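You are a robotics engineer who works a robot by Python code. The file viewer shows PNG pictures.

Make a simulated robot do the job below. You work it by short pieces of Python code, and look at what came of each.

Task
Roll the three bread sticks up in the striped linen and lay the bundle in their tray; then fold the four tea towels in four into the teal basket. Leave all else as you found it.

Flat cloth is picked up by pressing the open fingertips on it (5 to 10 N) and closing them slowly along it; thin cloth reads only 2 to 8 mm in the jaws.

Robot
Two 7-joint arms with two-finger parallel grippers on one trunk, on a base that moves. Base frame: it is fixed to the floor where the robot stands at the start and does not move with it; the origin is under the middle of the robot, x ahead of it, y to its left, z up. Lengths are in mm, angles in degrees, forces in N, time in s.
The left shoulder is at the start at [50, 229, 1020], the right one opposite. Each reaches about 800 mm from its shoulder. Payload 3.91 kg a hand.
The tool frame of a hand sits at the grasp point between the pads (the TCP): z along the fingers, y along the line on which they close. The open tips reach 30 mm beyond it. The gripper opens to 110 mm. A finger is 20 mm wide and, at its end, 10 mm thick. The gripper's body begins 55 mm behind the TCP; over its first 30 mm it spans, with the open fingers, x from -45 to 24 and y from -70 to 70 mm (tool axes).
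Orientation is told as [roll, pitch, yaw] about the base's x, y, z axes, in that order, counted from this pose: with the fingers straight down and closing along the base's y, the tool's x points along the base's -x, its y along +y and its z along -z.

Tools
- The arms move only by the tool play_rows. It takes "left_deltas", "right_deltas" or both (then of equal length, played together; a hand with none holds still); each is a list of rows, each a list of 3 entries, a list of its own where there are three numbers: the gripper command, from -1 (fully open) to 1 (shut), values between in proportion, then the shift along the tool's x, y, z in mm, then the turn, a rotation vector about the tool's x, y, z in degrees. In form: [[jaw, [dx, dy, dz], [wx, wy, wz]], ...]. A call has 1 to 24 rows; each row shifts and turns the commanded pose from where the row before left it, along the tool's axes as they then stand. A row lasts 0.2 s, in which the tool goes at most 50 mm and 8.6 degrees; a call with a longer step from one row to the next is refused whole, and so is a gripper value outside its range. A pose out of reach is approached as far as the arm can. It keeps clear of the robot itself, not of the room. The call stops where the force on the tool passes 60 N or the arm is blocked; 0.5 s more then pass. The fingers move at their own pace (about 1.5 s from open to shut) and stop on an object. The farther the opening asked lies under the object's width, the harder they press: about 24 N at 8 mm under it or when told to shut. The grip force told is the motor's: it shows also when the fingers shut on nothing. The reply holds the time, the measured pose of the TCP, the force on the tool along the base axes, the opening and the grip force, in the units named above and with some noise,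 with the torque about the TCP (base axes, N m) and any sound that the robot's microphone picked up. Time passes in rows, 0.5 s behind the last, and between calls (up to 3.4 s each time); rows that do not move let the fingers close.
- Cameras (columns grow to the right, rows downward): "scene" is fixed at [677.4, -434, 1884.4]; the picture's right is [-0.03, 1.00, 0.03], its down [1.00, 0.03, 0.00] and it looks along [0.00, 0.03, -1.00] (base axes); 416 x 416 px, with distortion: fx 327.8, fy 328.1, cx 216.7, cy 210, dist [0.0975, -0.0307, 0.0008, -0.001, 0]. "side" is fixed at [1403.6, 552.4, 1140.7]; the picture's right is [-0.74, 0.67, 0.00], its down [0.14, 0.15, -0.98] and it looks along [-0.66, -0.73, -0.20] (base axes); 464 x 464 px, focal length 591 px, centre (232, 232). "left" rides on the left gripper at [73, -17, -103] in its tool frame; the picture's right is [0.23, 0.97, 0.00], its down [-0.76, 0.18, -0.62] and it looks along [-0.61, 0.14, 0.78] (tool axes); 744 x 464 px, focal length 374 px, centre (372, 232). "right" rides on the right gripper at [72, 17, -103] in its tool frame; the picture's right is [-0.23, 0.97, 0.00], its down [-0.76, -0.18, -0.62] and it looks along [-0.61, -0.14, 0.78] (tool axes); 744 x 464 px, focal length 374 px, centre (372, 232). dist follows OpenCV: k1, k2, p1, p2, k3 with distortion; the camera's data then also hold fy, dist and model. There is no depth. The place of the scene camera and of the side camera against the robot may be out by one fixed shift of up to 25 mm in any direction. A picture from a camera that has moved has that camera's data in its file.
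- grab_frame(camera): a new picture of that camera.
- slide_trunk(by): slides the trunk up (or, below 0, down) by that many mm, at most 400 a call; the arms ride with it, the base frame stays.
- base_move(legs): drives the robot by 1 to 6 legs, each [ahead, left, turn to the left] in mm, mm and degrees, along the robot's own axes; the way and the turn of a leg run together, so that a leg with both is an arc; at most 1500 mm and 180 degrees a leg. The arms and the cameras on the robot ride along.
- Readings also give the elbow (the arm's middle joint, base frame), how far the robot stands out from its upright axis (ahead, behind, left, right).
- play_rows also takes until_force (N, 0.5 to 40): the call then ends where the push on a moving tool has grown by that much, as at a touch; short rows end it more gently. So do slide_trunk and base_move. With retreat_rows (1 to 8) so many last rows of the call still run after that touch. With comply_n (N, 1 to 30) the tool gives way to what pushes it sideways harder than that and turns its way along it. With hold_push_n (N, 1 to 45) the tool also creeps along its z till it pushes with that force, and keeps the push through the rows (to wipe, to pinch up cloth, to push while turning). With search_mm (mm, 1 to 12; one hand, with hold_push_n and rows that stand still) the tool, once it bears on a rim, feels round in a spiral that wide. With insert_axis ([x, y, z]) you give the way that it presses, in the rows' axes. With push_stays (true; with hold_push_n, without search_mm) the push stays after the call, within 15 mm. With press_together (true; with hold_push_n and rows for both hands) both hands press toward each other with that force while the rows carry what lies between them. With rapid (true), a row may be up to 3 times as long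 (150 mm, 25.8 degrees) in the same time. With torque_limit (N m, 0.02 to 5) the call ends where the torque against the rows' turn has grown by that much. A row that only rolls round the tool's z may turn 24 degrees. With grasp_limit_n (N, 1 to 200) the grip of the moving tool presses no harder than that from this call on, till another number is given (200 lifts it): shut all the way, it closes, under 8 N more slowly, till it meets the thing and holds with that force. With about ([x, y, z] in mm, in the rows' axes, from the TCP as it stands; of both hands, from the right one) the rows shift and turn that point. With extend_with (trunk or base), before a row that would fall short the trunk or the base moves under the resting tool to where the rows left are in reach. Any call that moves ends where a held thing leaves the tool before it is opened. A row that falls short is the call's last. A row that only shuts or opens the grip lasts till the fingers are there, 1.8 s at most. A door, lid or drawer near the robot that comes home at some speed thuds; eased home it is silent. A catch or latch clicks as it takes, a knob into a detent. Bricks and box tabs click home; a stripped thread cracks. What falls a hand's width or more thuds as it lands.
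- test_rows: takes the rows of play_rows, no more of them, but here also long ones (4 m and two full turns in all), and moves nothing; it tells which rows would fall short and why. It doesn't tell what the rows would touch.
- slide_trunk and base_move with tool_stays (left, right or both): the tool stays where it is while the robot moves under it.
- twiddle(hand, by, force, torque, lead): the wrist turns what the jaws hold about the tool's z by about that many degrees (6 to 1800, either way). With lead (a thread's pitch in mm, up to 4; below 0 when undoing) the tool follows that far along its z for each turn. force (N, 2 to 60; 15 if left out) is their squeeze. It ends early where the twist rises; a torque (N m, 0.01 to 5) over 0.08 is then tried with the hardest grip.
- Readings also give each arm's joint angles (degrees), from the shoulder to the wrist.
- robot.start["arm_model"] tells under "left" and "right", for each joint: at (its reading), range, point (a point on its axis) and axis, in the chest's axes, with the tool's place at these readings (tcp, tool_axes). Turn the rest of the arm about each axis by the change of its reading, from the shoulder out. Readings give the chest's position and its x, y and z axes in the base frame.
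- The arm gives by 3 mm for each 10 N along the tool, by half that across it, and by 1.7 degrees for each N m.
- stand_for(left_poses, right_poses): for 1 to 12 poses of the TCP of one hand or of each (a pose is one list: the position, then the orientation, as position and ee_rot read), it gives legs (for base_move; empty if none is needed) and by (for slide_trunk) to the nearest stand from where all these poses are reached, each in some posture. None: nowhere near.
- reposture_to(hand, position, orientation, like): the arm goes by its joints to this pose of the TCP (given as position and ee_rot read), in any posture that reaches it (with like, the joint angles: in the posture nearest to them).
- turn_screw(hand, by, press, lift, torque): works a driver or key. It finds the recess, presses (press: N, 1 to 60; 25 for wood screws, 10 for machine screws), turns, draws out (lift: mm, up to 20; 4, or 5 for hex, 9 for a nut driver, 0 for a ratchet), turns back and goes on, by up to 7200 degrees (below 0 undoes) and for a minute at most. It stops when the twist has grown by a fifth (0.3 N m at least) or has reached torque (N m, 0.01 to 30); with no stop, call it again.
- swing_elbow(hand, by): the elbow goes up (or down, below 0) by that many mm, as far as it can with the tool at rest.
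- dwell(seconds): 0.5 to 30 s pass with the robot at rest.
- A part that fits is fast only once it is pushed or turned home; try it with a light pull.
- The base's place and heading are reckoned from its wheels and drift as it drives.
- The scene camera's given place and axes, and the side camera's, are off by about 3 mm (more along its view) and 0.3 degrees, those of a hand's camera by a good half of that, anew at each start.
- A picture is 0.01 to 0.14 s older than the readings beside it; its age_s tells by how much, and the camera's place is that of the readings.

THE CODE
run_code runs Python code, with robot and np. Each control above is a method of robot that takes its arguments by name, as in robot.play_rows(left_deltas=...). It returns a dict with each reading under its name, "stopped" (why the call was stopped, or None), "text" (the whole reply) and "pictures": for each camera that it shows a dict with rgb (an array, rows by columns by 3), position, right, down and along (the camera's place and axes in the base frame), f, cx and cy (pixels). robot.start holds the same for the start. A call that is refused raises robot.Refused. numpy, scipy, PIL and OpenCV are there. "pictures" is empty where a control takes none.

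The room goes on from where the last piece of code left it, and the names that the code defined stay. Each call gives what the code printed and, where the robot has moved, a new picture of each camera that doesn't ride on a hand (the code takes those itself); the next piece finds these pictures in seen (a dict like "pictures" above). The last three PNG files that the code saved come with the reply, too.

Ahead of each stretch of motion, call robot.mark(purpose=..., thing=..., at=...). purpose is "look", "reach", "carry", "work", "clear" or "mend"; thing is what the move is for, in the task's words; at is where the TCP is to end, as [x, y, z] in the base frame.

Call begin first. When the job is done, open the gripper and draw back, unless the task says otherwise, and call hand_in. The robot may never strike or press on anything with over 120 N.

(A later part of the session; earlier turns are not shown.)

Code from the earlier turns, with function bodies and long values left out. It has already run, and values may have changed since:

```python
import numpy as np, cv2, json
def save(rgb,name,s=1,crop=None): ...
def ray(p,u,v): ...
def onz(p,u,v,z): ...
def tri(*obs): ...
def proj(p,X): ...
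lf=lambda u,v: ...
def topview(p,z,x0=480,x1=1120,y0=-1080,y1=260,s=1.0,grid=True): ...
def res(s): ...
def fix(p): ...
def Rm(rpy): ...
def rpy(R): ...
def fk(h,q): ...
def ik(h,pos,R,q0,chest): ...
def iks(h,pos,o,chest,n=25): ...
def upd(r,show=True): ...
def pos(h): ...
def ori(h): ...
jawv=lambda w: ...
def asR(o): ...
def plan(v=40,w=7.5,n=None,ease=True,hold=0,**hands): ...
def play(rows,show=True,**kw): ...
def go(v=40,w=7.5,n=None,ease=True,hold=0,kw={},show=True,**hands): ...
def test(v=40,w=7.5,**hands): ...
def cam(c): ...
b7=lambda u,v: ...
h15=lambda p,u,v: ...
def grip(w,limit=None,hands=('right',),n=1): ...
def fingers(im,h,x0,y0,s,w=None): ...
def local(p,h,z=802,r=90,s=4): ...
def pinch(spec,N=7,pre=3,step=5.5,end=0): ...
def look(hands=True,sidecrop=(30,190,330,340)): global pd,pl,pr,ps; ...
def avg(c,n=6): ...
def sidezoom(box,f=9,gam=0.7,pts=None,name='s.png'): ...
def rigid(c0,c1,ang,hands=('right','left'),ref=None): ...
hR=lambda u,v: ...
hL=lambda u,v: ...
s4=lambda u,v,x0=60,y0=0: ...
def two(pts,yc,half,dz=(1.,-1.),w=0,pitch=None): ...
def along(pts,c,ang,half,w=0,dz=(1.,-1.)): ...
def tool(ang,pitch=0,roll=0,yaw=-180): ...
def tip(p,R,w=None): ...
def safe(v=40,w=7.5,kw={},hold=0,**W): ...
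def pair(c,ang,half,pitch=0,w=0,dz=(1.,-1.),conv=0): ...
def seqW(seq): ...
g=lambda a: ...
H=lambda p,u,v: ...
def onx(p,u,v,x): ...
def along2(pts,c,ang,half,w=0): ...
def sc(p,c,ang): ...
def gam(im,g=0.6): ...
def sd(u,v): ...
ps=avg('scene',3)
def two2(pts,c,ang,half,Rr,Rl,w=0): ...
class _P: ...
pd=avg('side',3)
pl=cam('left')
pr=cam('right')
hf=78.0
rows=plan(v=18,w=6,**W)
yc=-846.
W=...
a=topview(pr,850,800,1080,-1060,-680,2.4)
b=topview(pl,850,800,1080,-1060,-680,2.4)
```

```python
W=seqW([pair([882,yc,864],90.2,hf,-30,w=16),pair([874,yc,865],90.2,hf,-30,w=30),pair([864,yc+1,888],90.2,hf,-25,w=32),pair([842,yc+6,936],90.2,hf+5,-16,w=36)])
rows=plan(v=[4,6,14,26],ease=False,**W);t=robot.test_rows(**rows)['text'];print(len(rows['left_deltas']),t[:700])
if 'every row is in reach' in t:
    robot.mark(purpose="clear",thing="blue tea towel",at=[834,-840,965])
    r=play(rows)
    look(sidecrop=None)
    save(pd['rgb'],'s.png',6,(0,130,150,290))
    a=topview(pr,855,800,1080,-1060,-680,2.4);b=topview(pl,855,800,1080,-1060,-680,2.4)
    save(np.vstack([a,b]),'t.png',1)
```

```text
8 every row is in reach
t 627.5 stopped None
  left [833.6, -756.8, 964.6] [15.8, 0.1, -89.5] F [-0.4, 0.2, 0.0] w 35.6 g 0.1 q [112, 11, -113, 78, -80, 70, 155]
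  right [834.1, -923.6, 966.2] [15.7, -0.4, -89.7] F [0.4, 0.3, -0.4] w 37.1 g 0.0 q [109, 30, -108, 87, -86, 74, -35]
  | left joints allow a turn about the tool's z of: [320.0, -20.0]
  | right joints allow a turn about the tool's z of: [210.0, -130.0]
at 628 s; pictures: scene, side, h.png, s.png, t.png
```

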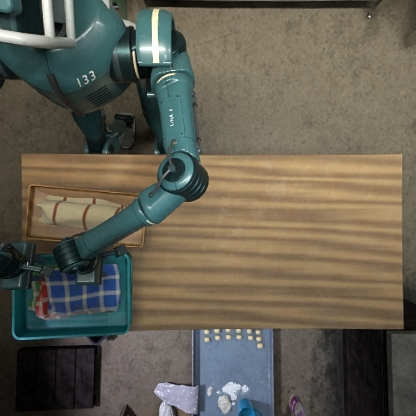

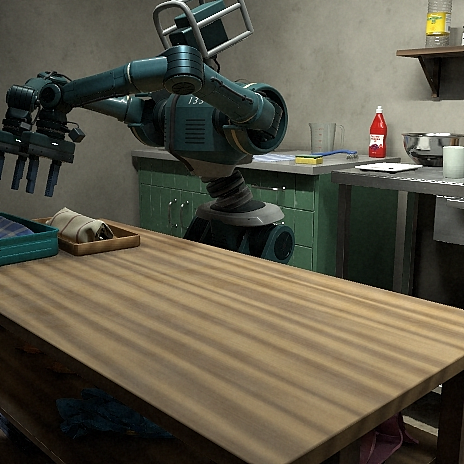

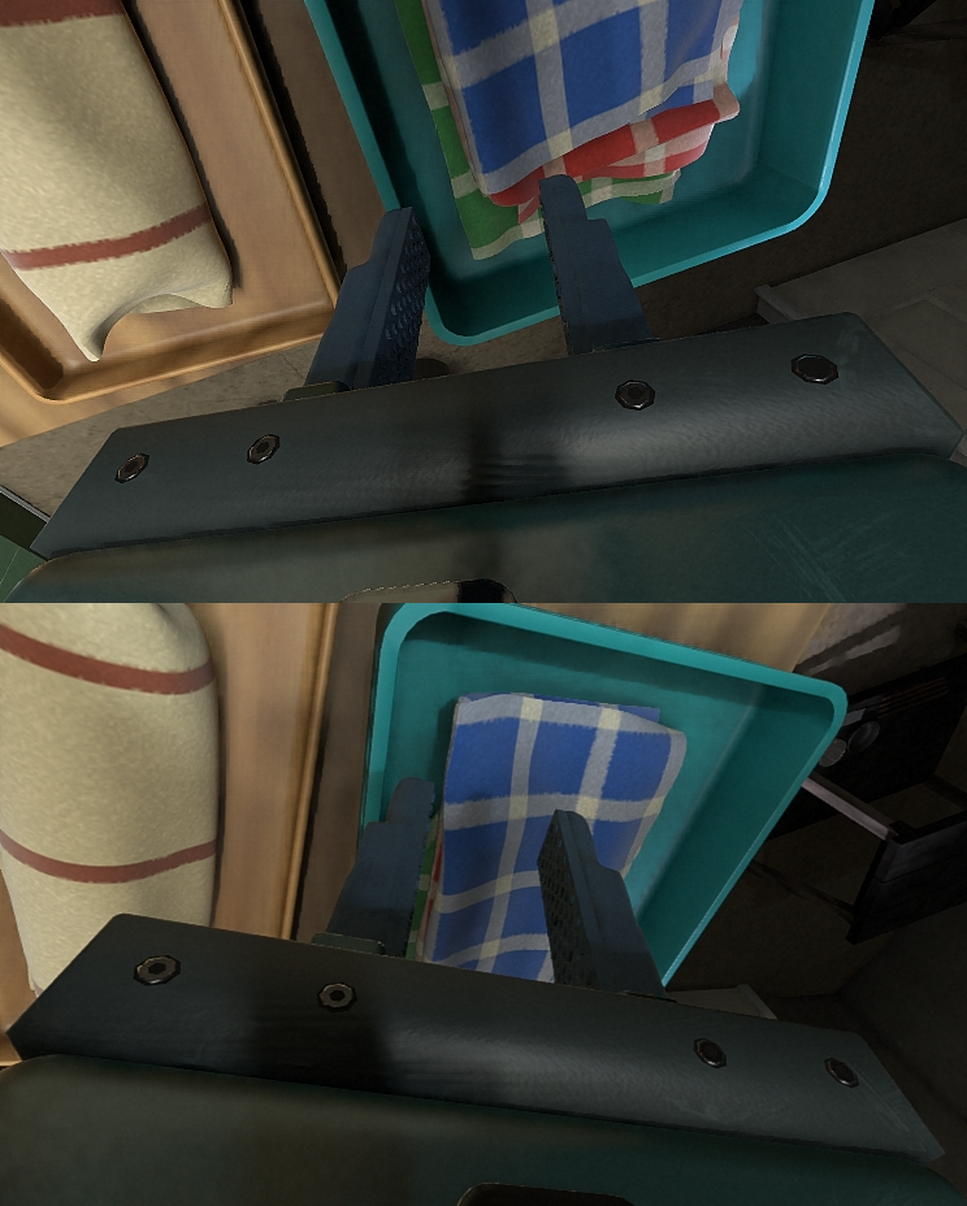

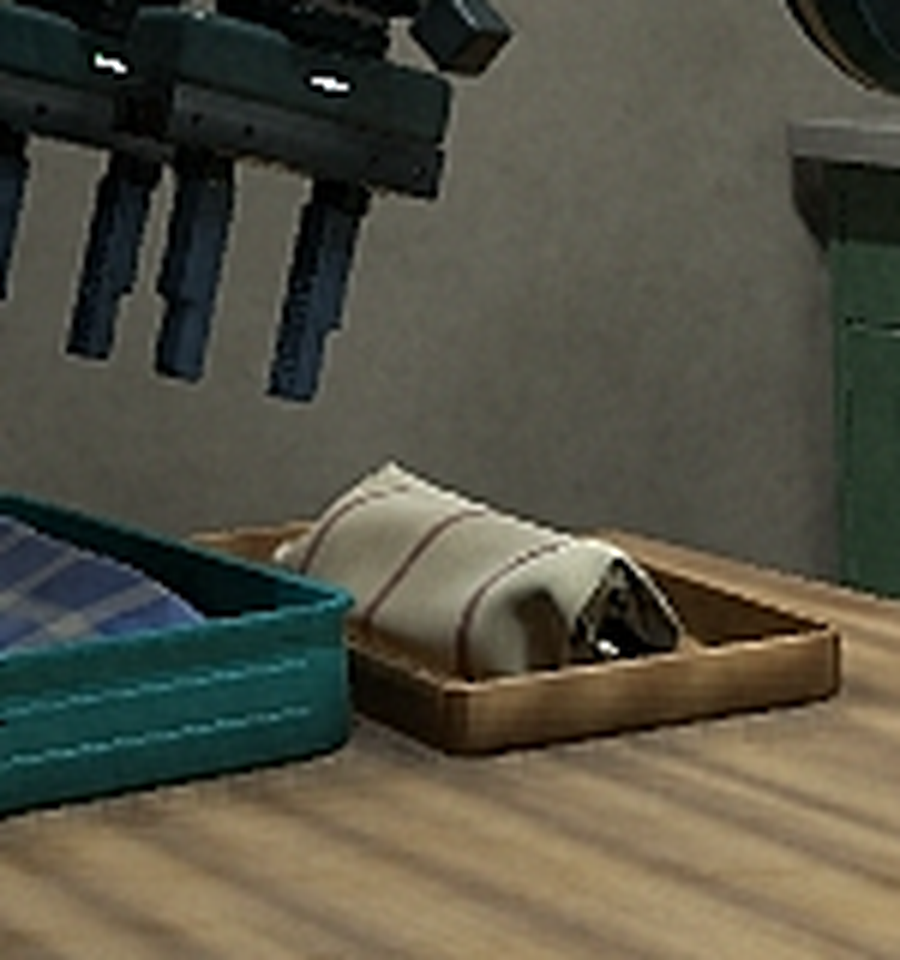

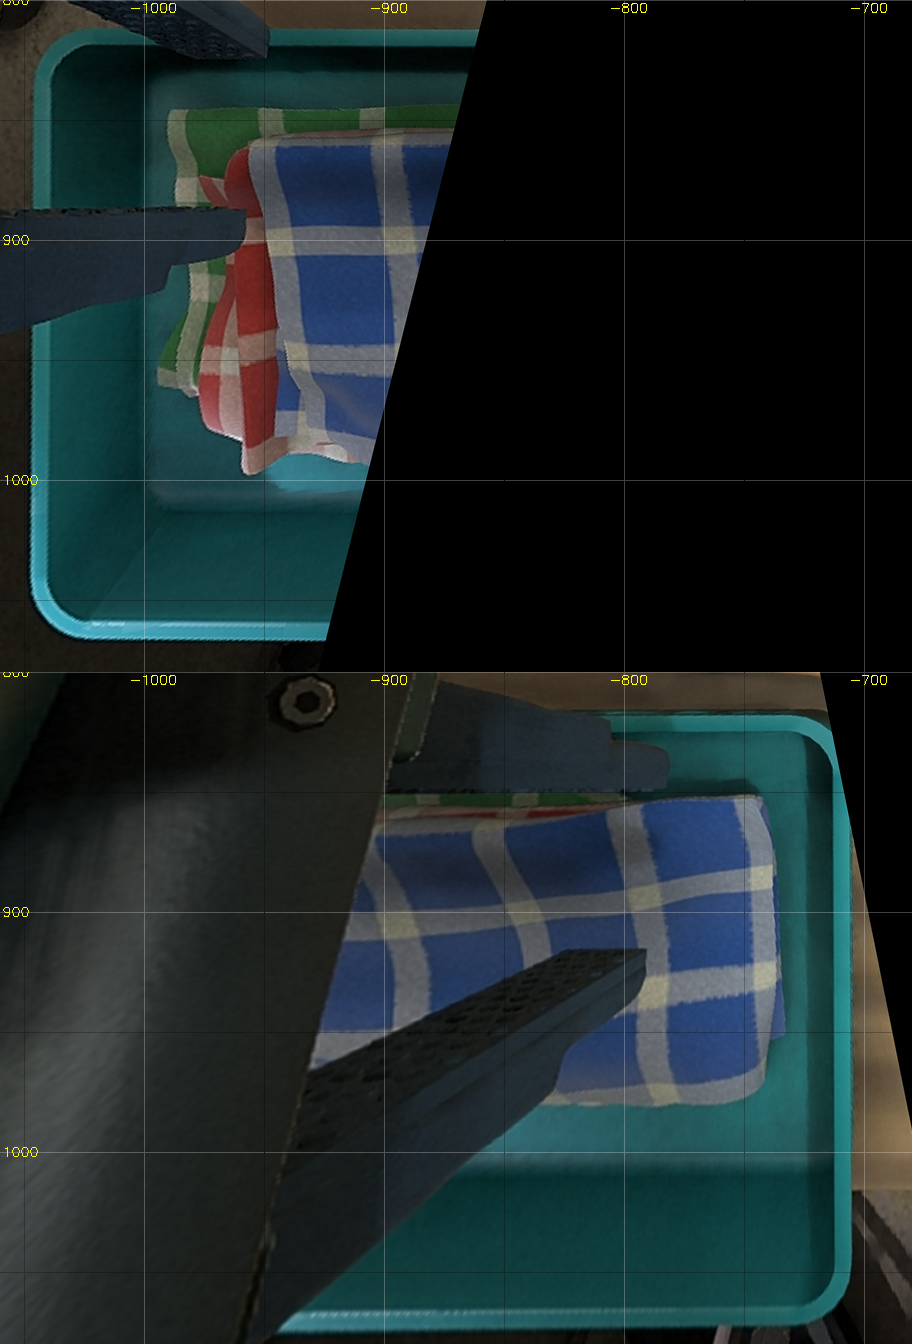

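```python
W=dict(left=[([760,-715,1010],Rm([6,0,-112]),75),([590,-600,1040],Rm([0,0,-160]),100)],
       right=[([755,-935,1010],Rm([6,0,-90]),75),([590,-960,1040],Rm([0,0,-90]),100)])
robot.mark(purpose="clear",thing="tea towels in the teal basket",at=[590,-780,1040])
r=safe(v=34,w=7.5,**W)
look(sidecrop=None)
save(pd['rgb'],'s.png',6,(0,150,160,290))
save(topview(ps,845,560,1120,-1060,-560,2.0,grid=False),'t.png',1)
```

```text
t 630.4 stopped None
  left [590.4, -600.2, 1038.9] [0.1, 0.4, -160.1] F [0.0, 0.2, 0.0] w 98.7 g 0.0 q [124, 54, -99, 130, -63, 92, 96]
  right [589.5, -959.9, 1039.6] [0.5, 0.3, -90.2] F [0.3, 0.0, -0.2] w 98.8 g 0.1 q [126, 52, -101, 129, -62, 90, -16]
  | left joints allow a turn about the tool's z of: [270.0, -80.0]
  | right joints allow a turn about the tool's z of: [210.0, -160.0]
at 630 s; pictures: scene, side, h.png, s.png, t.png
```

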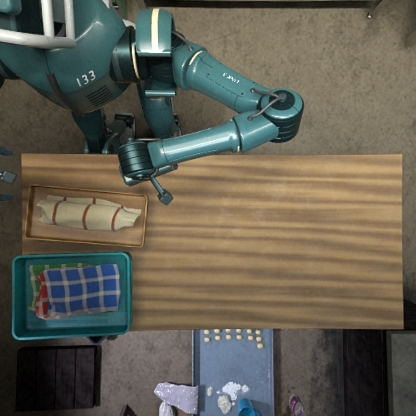

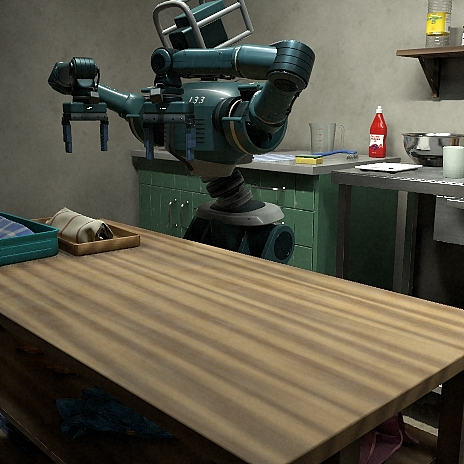

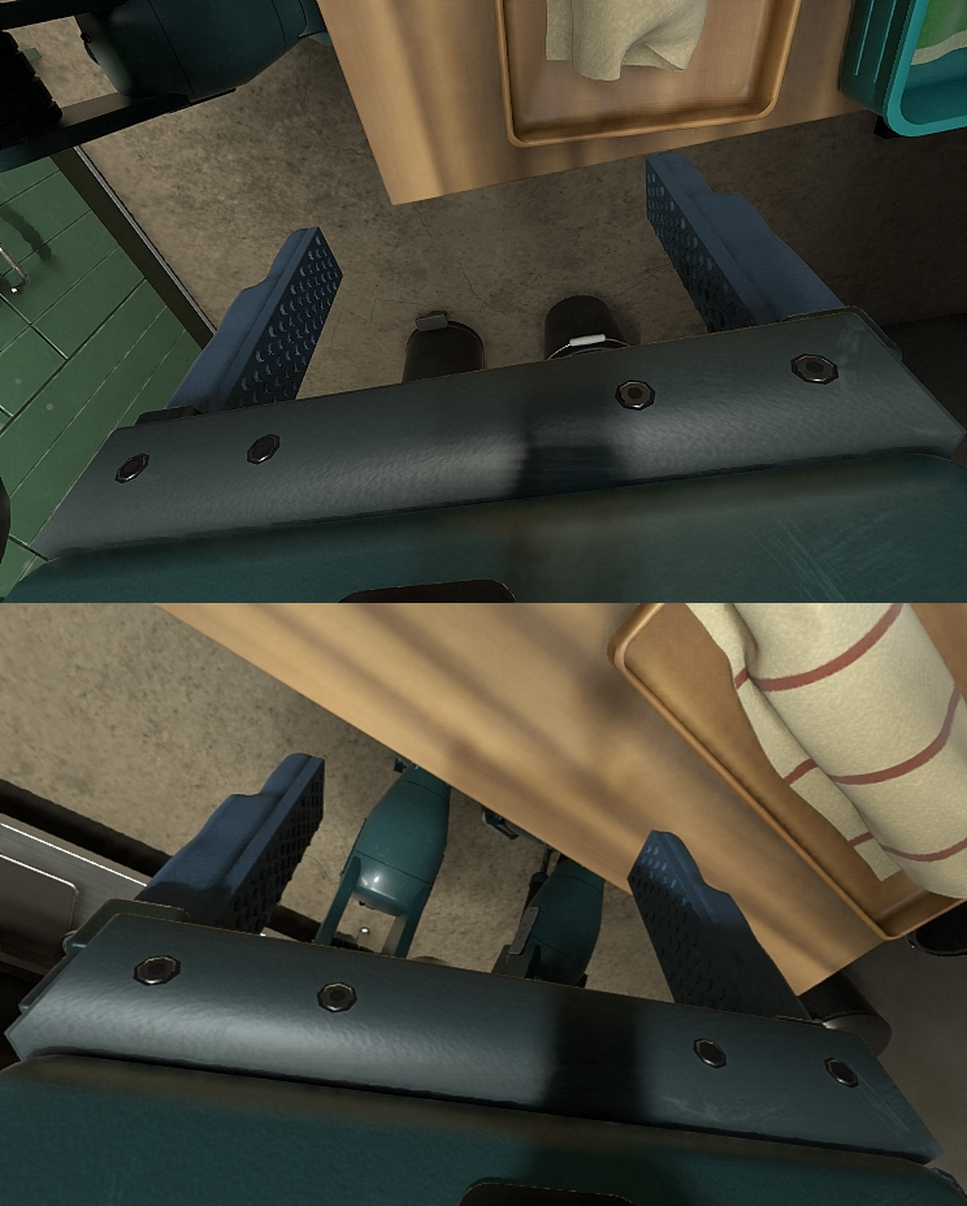

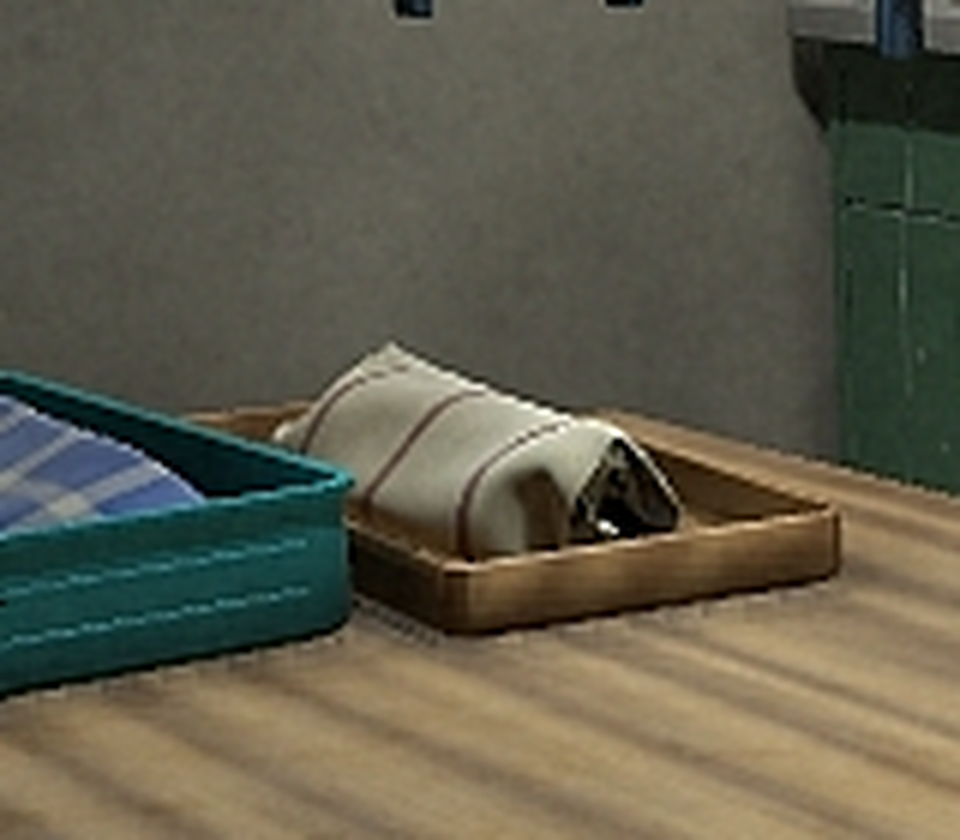

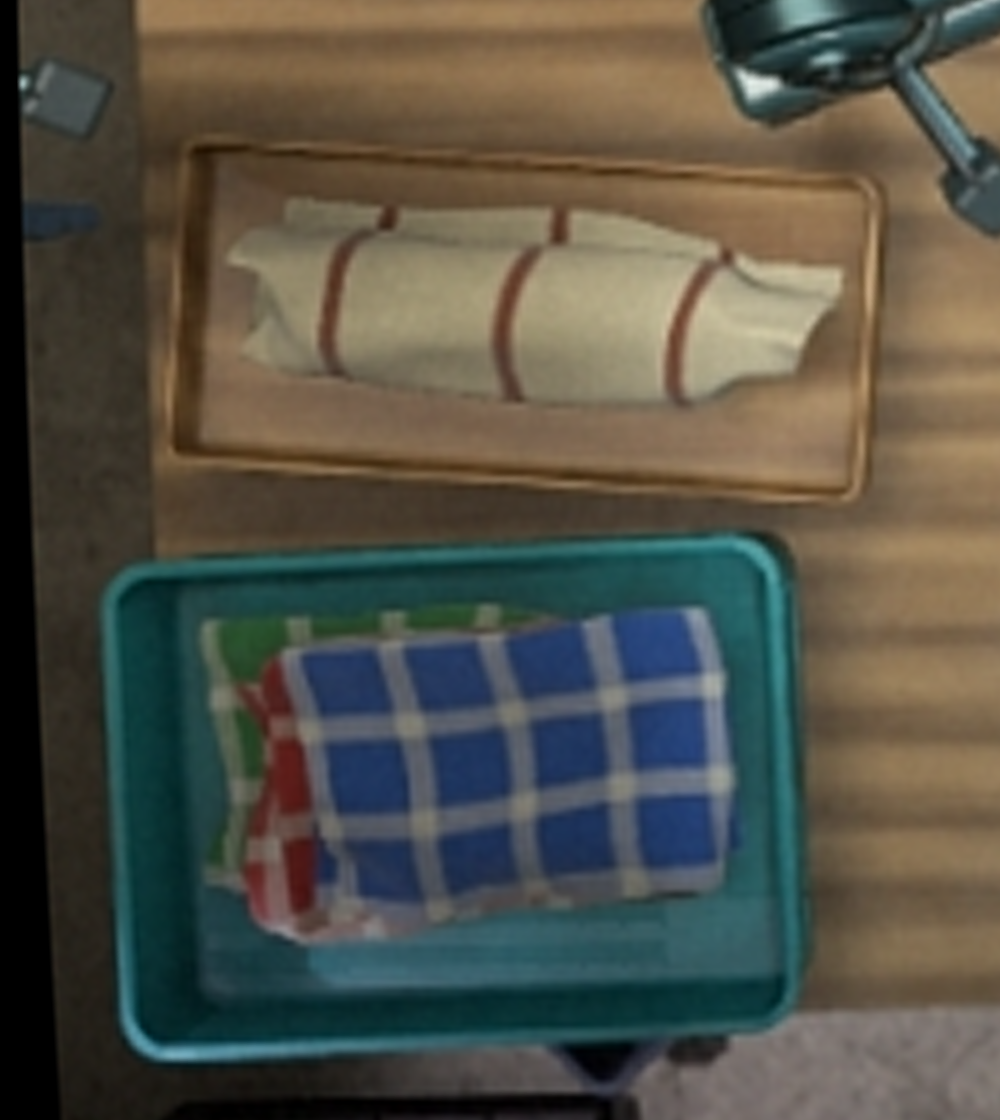

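```python
s0=robot.start['pictures']
save(np.hstack([s0['scene']['rgb'],cam('scene')['rgb']]),'c1.png',2)
save(np.hstack([s0['side']['rgb'],cam('side')['rgb']]),'c2.png',1.8)
```

```text
at 630 s; pictures: c1.png, c2.png
```

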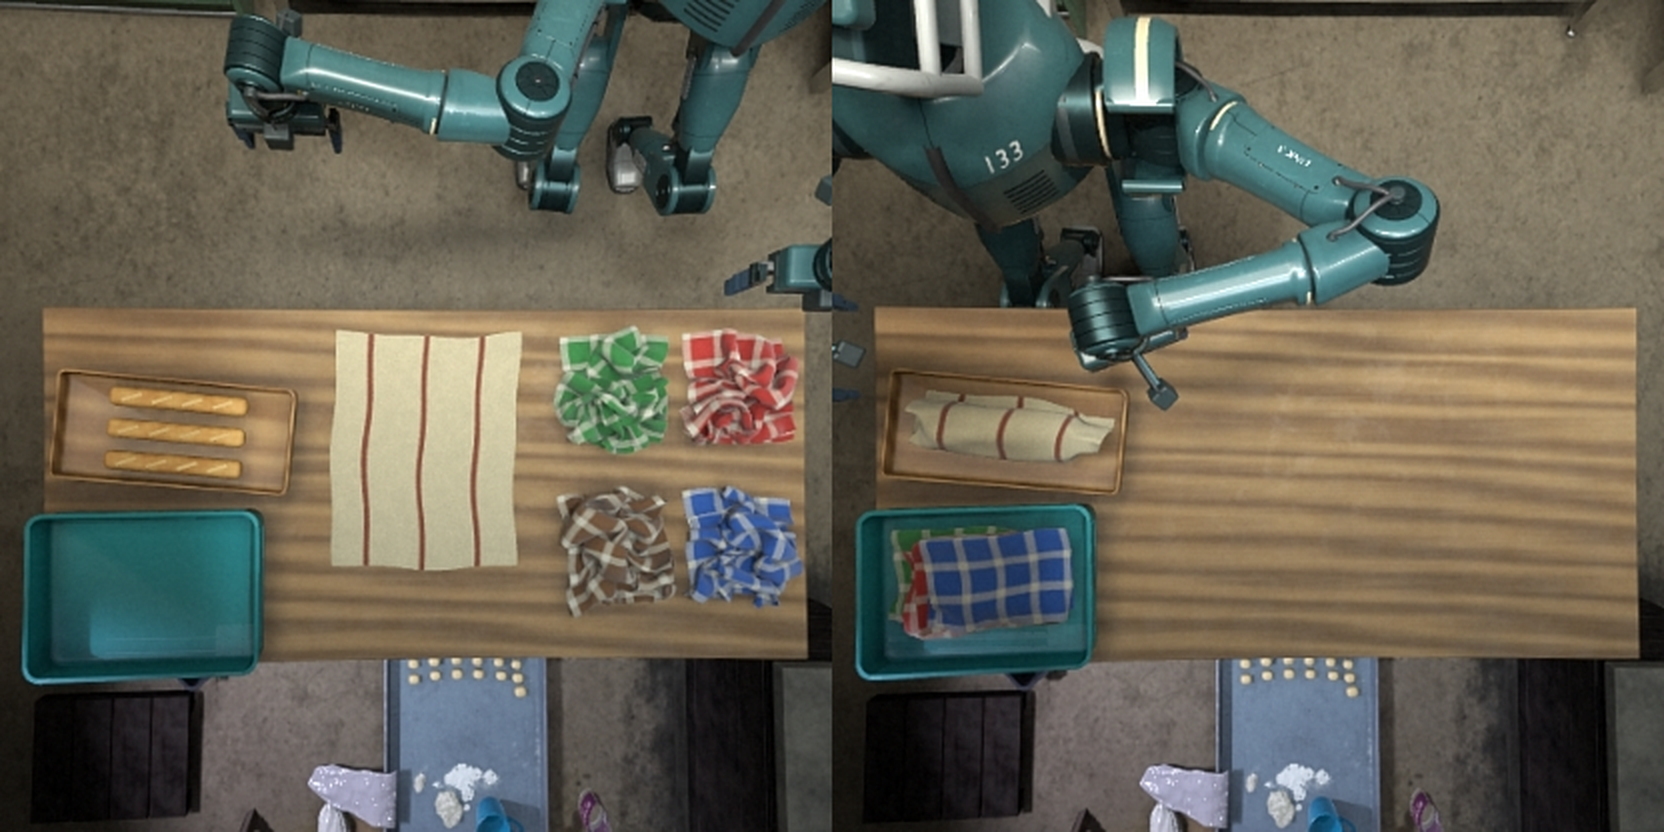

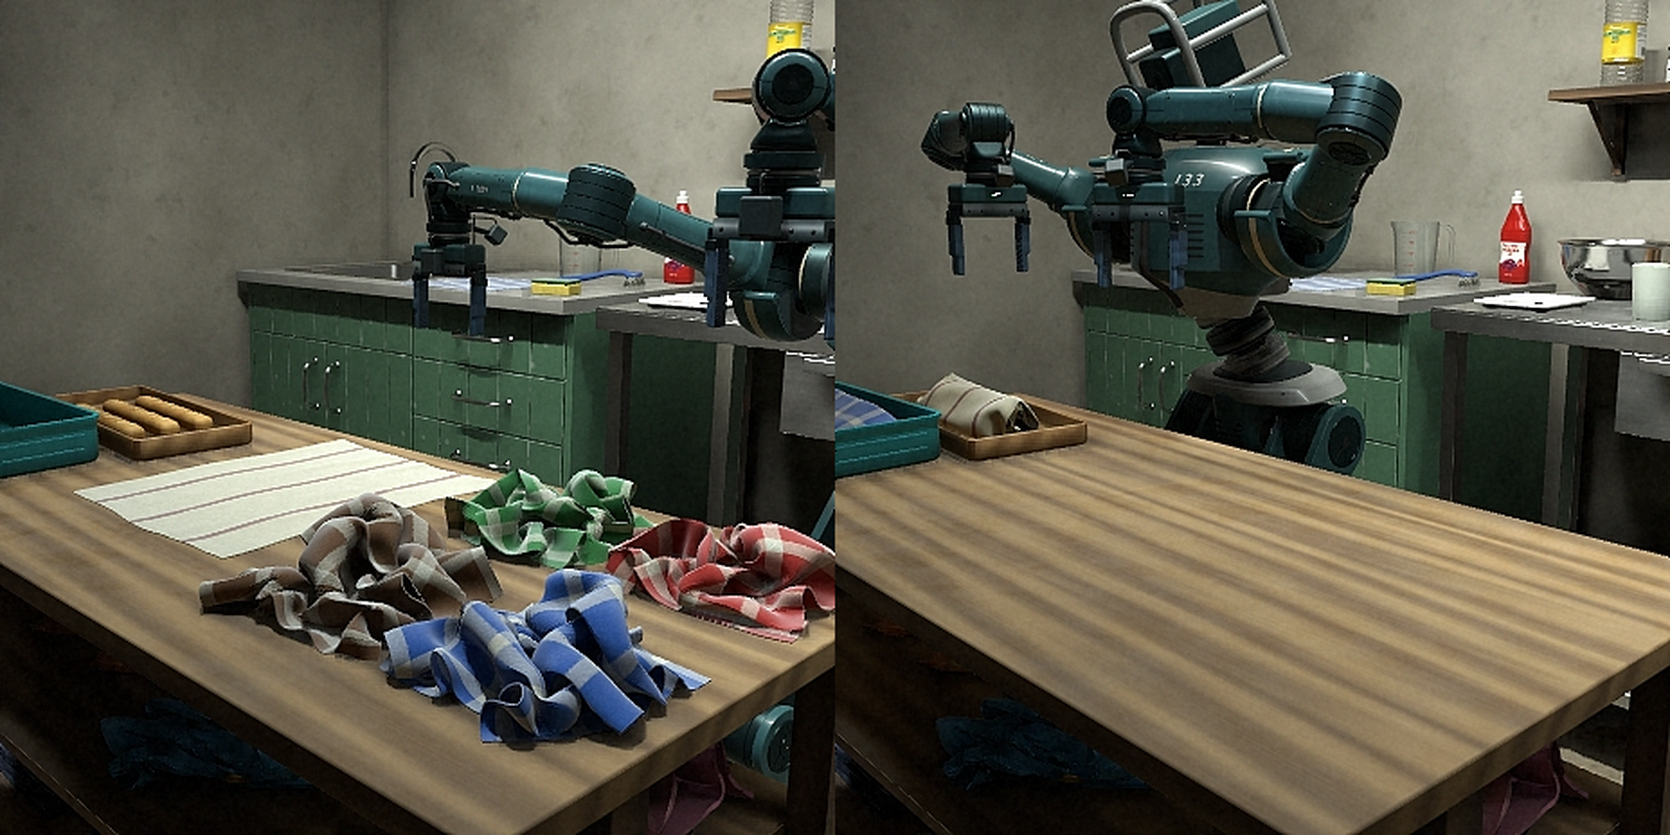

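Request:
hand_in()

```text
Handed in.
```

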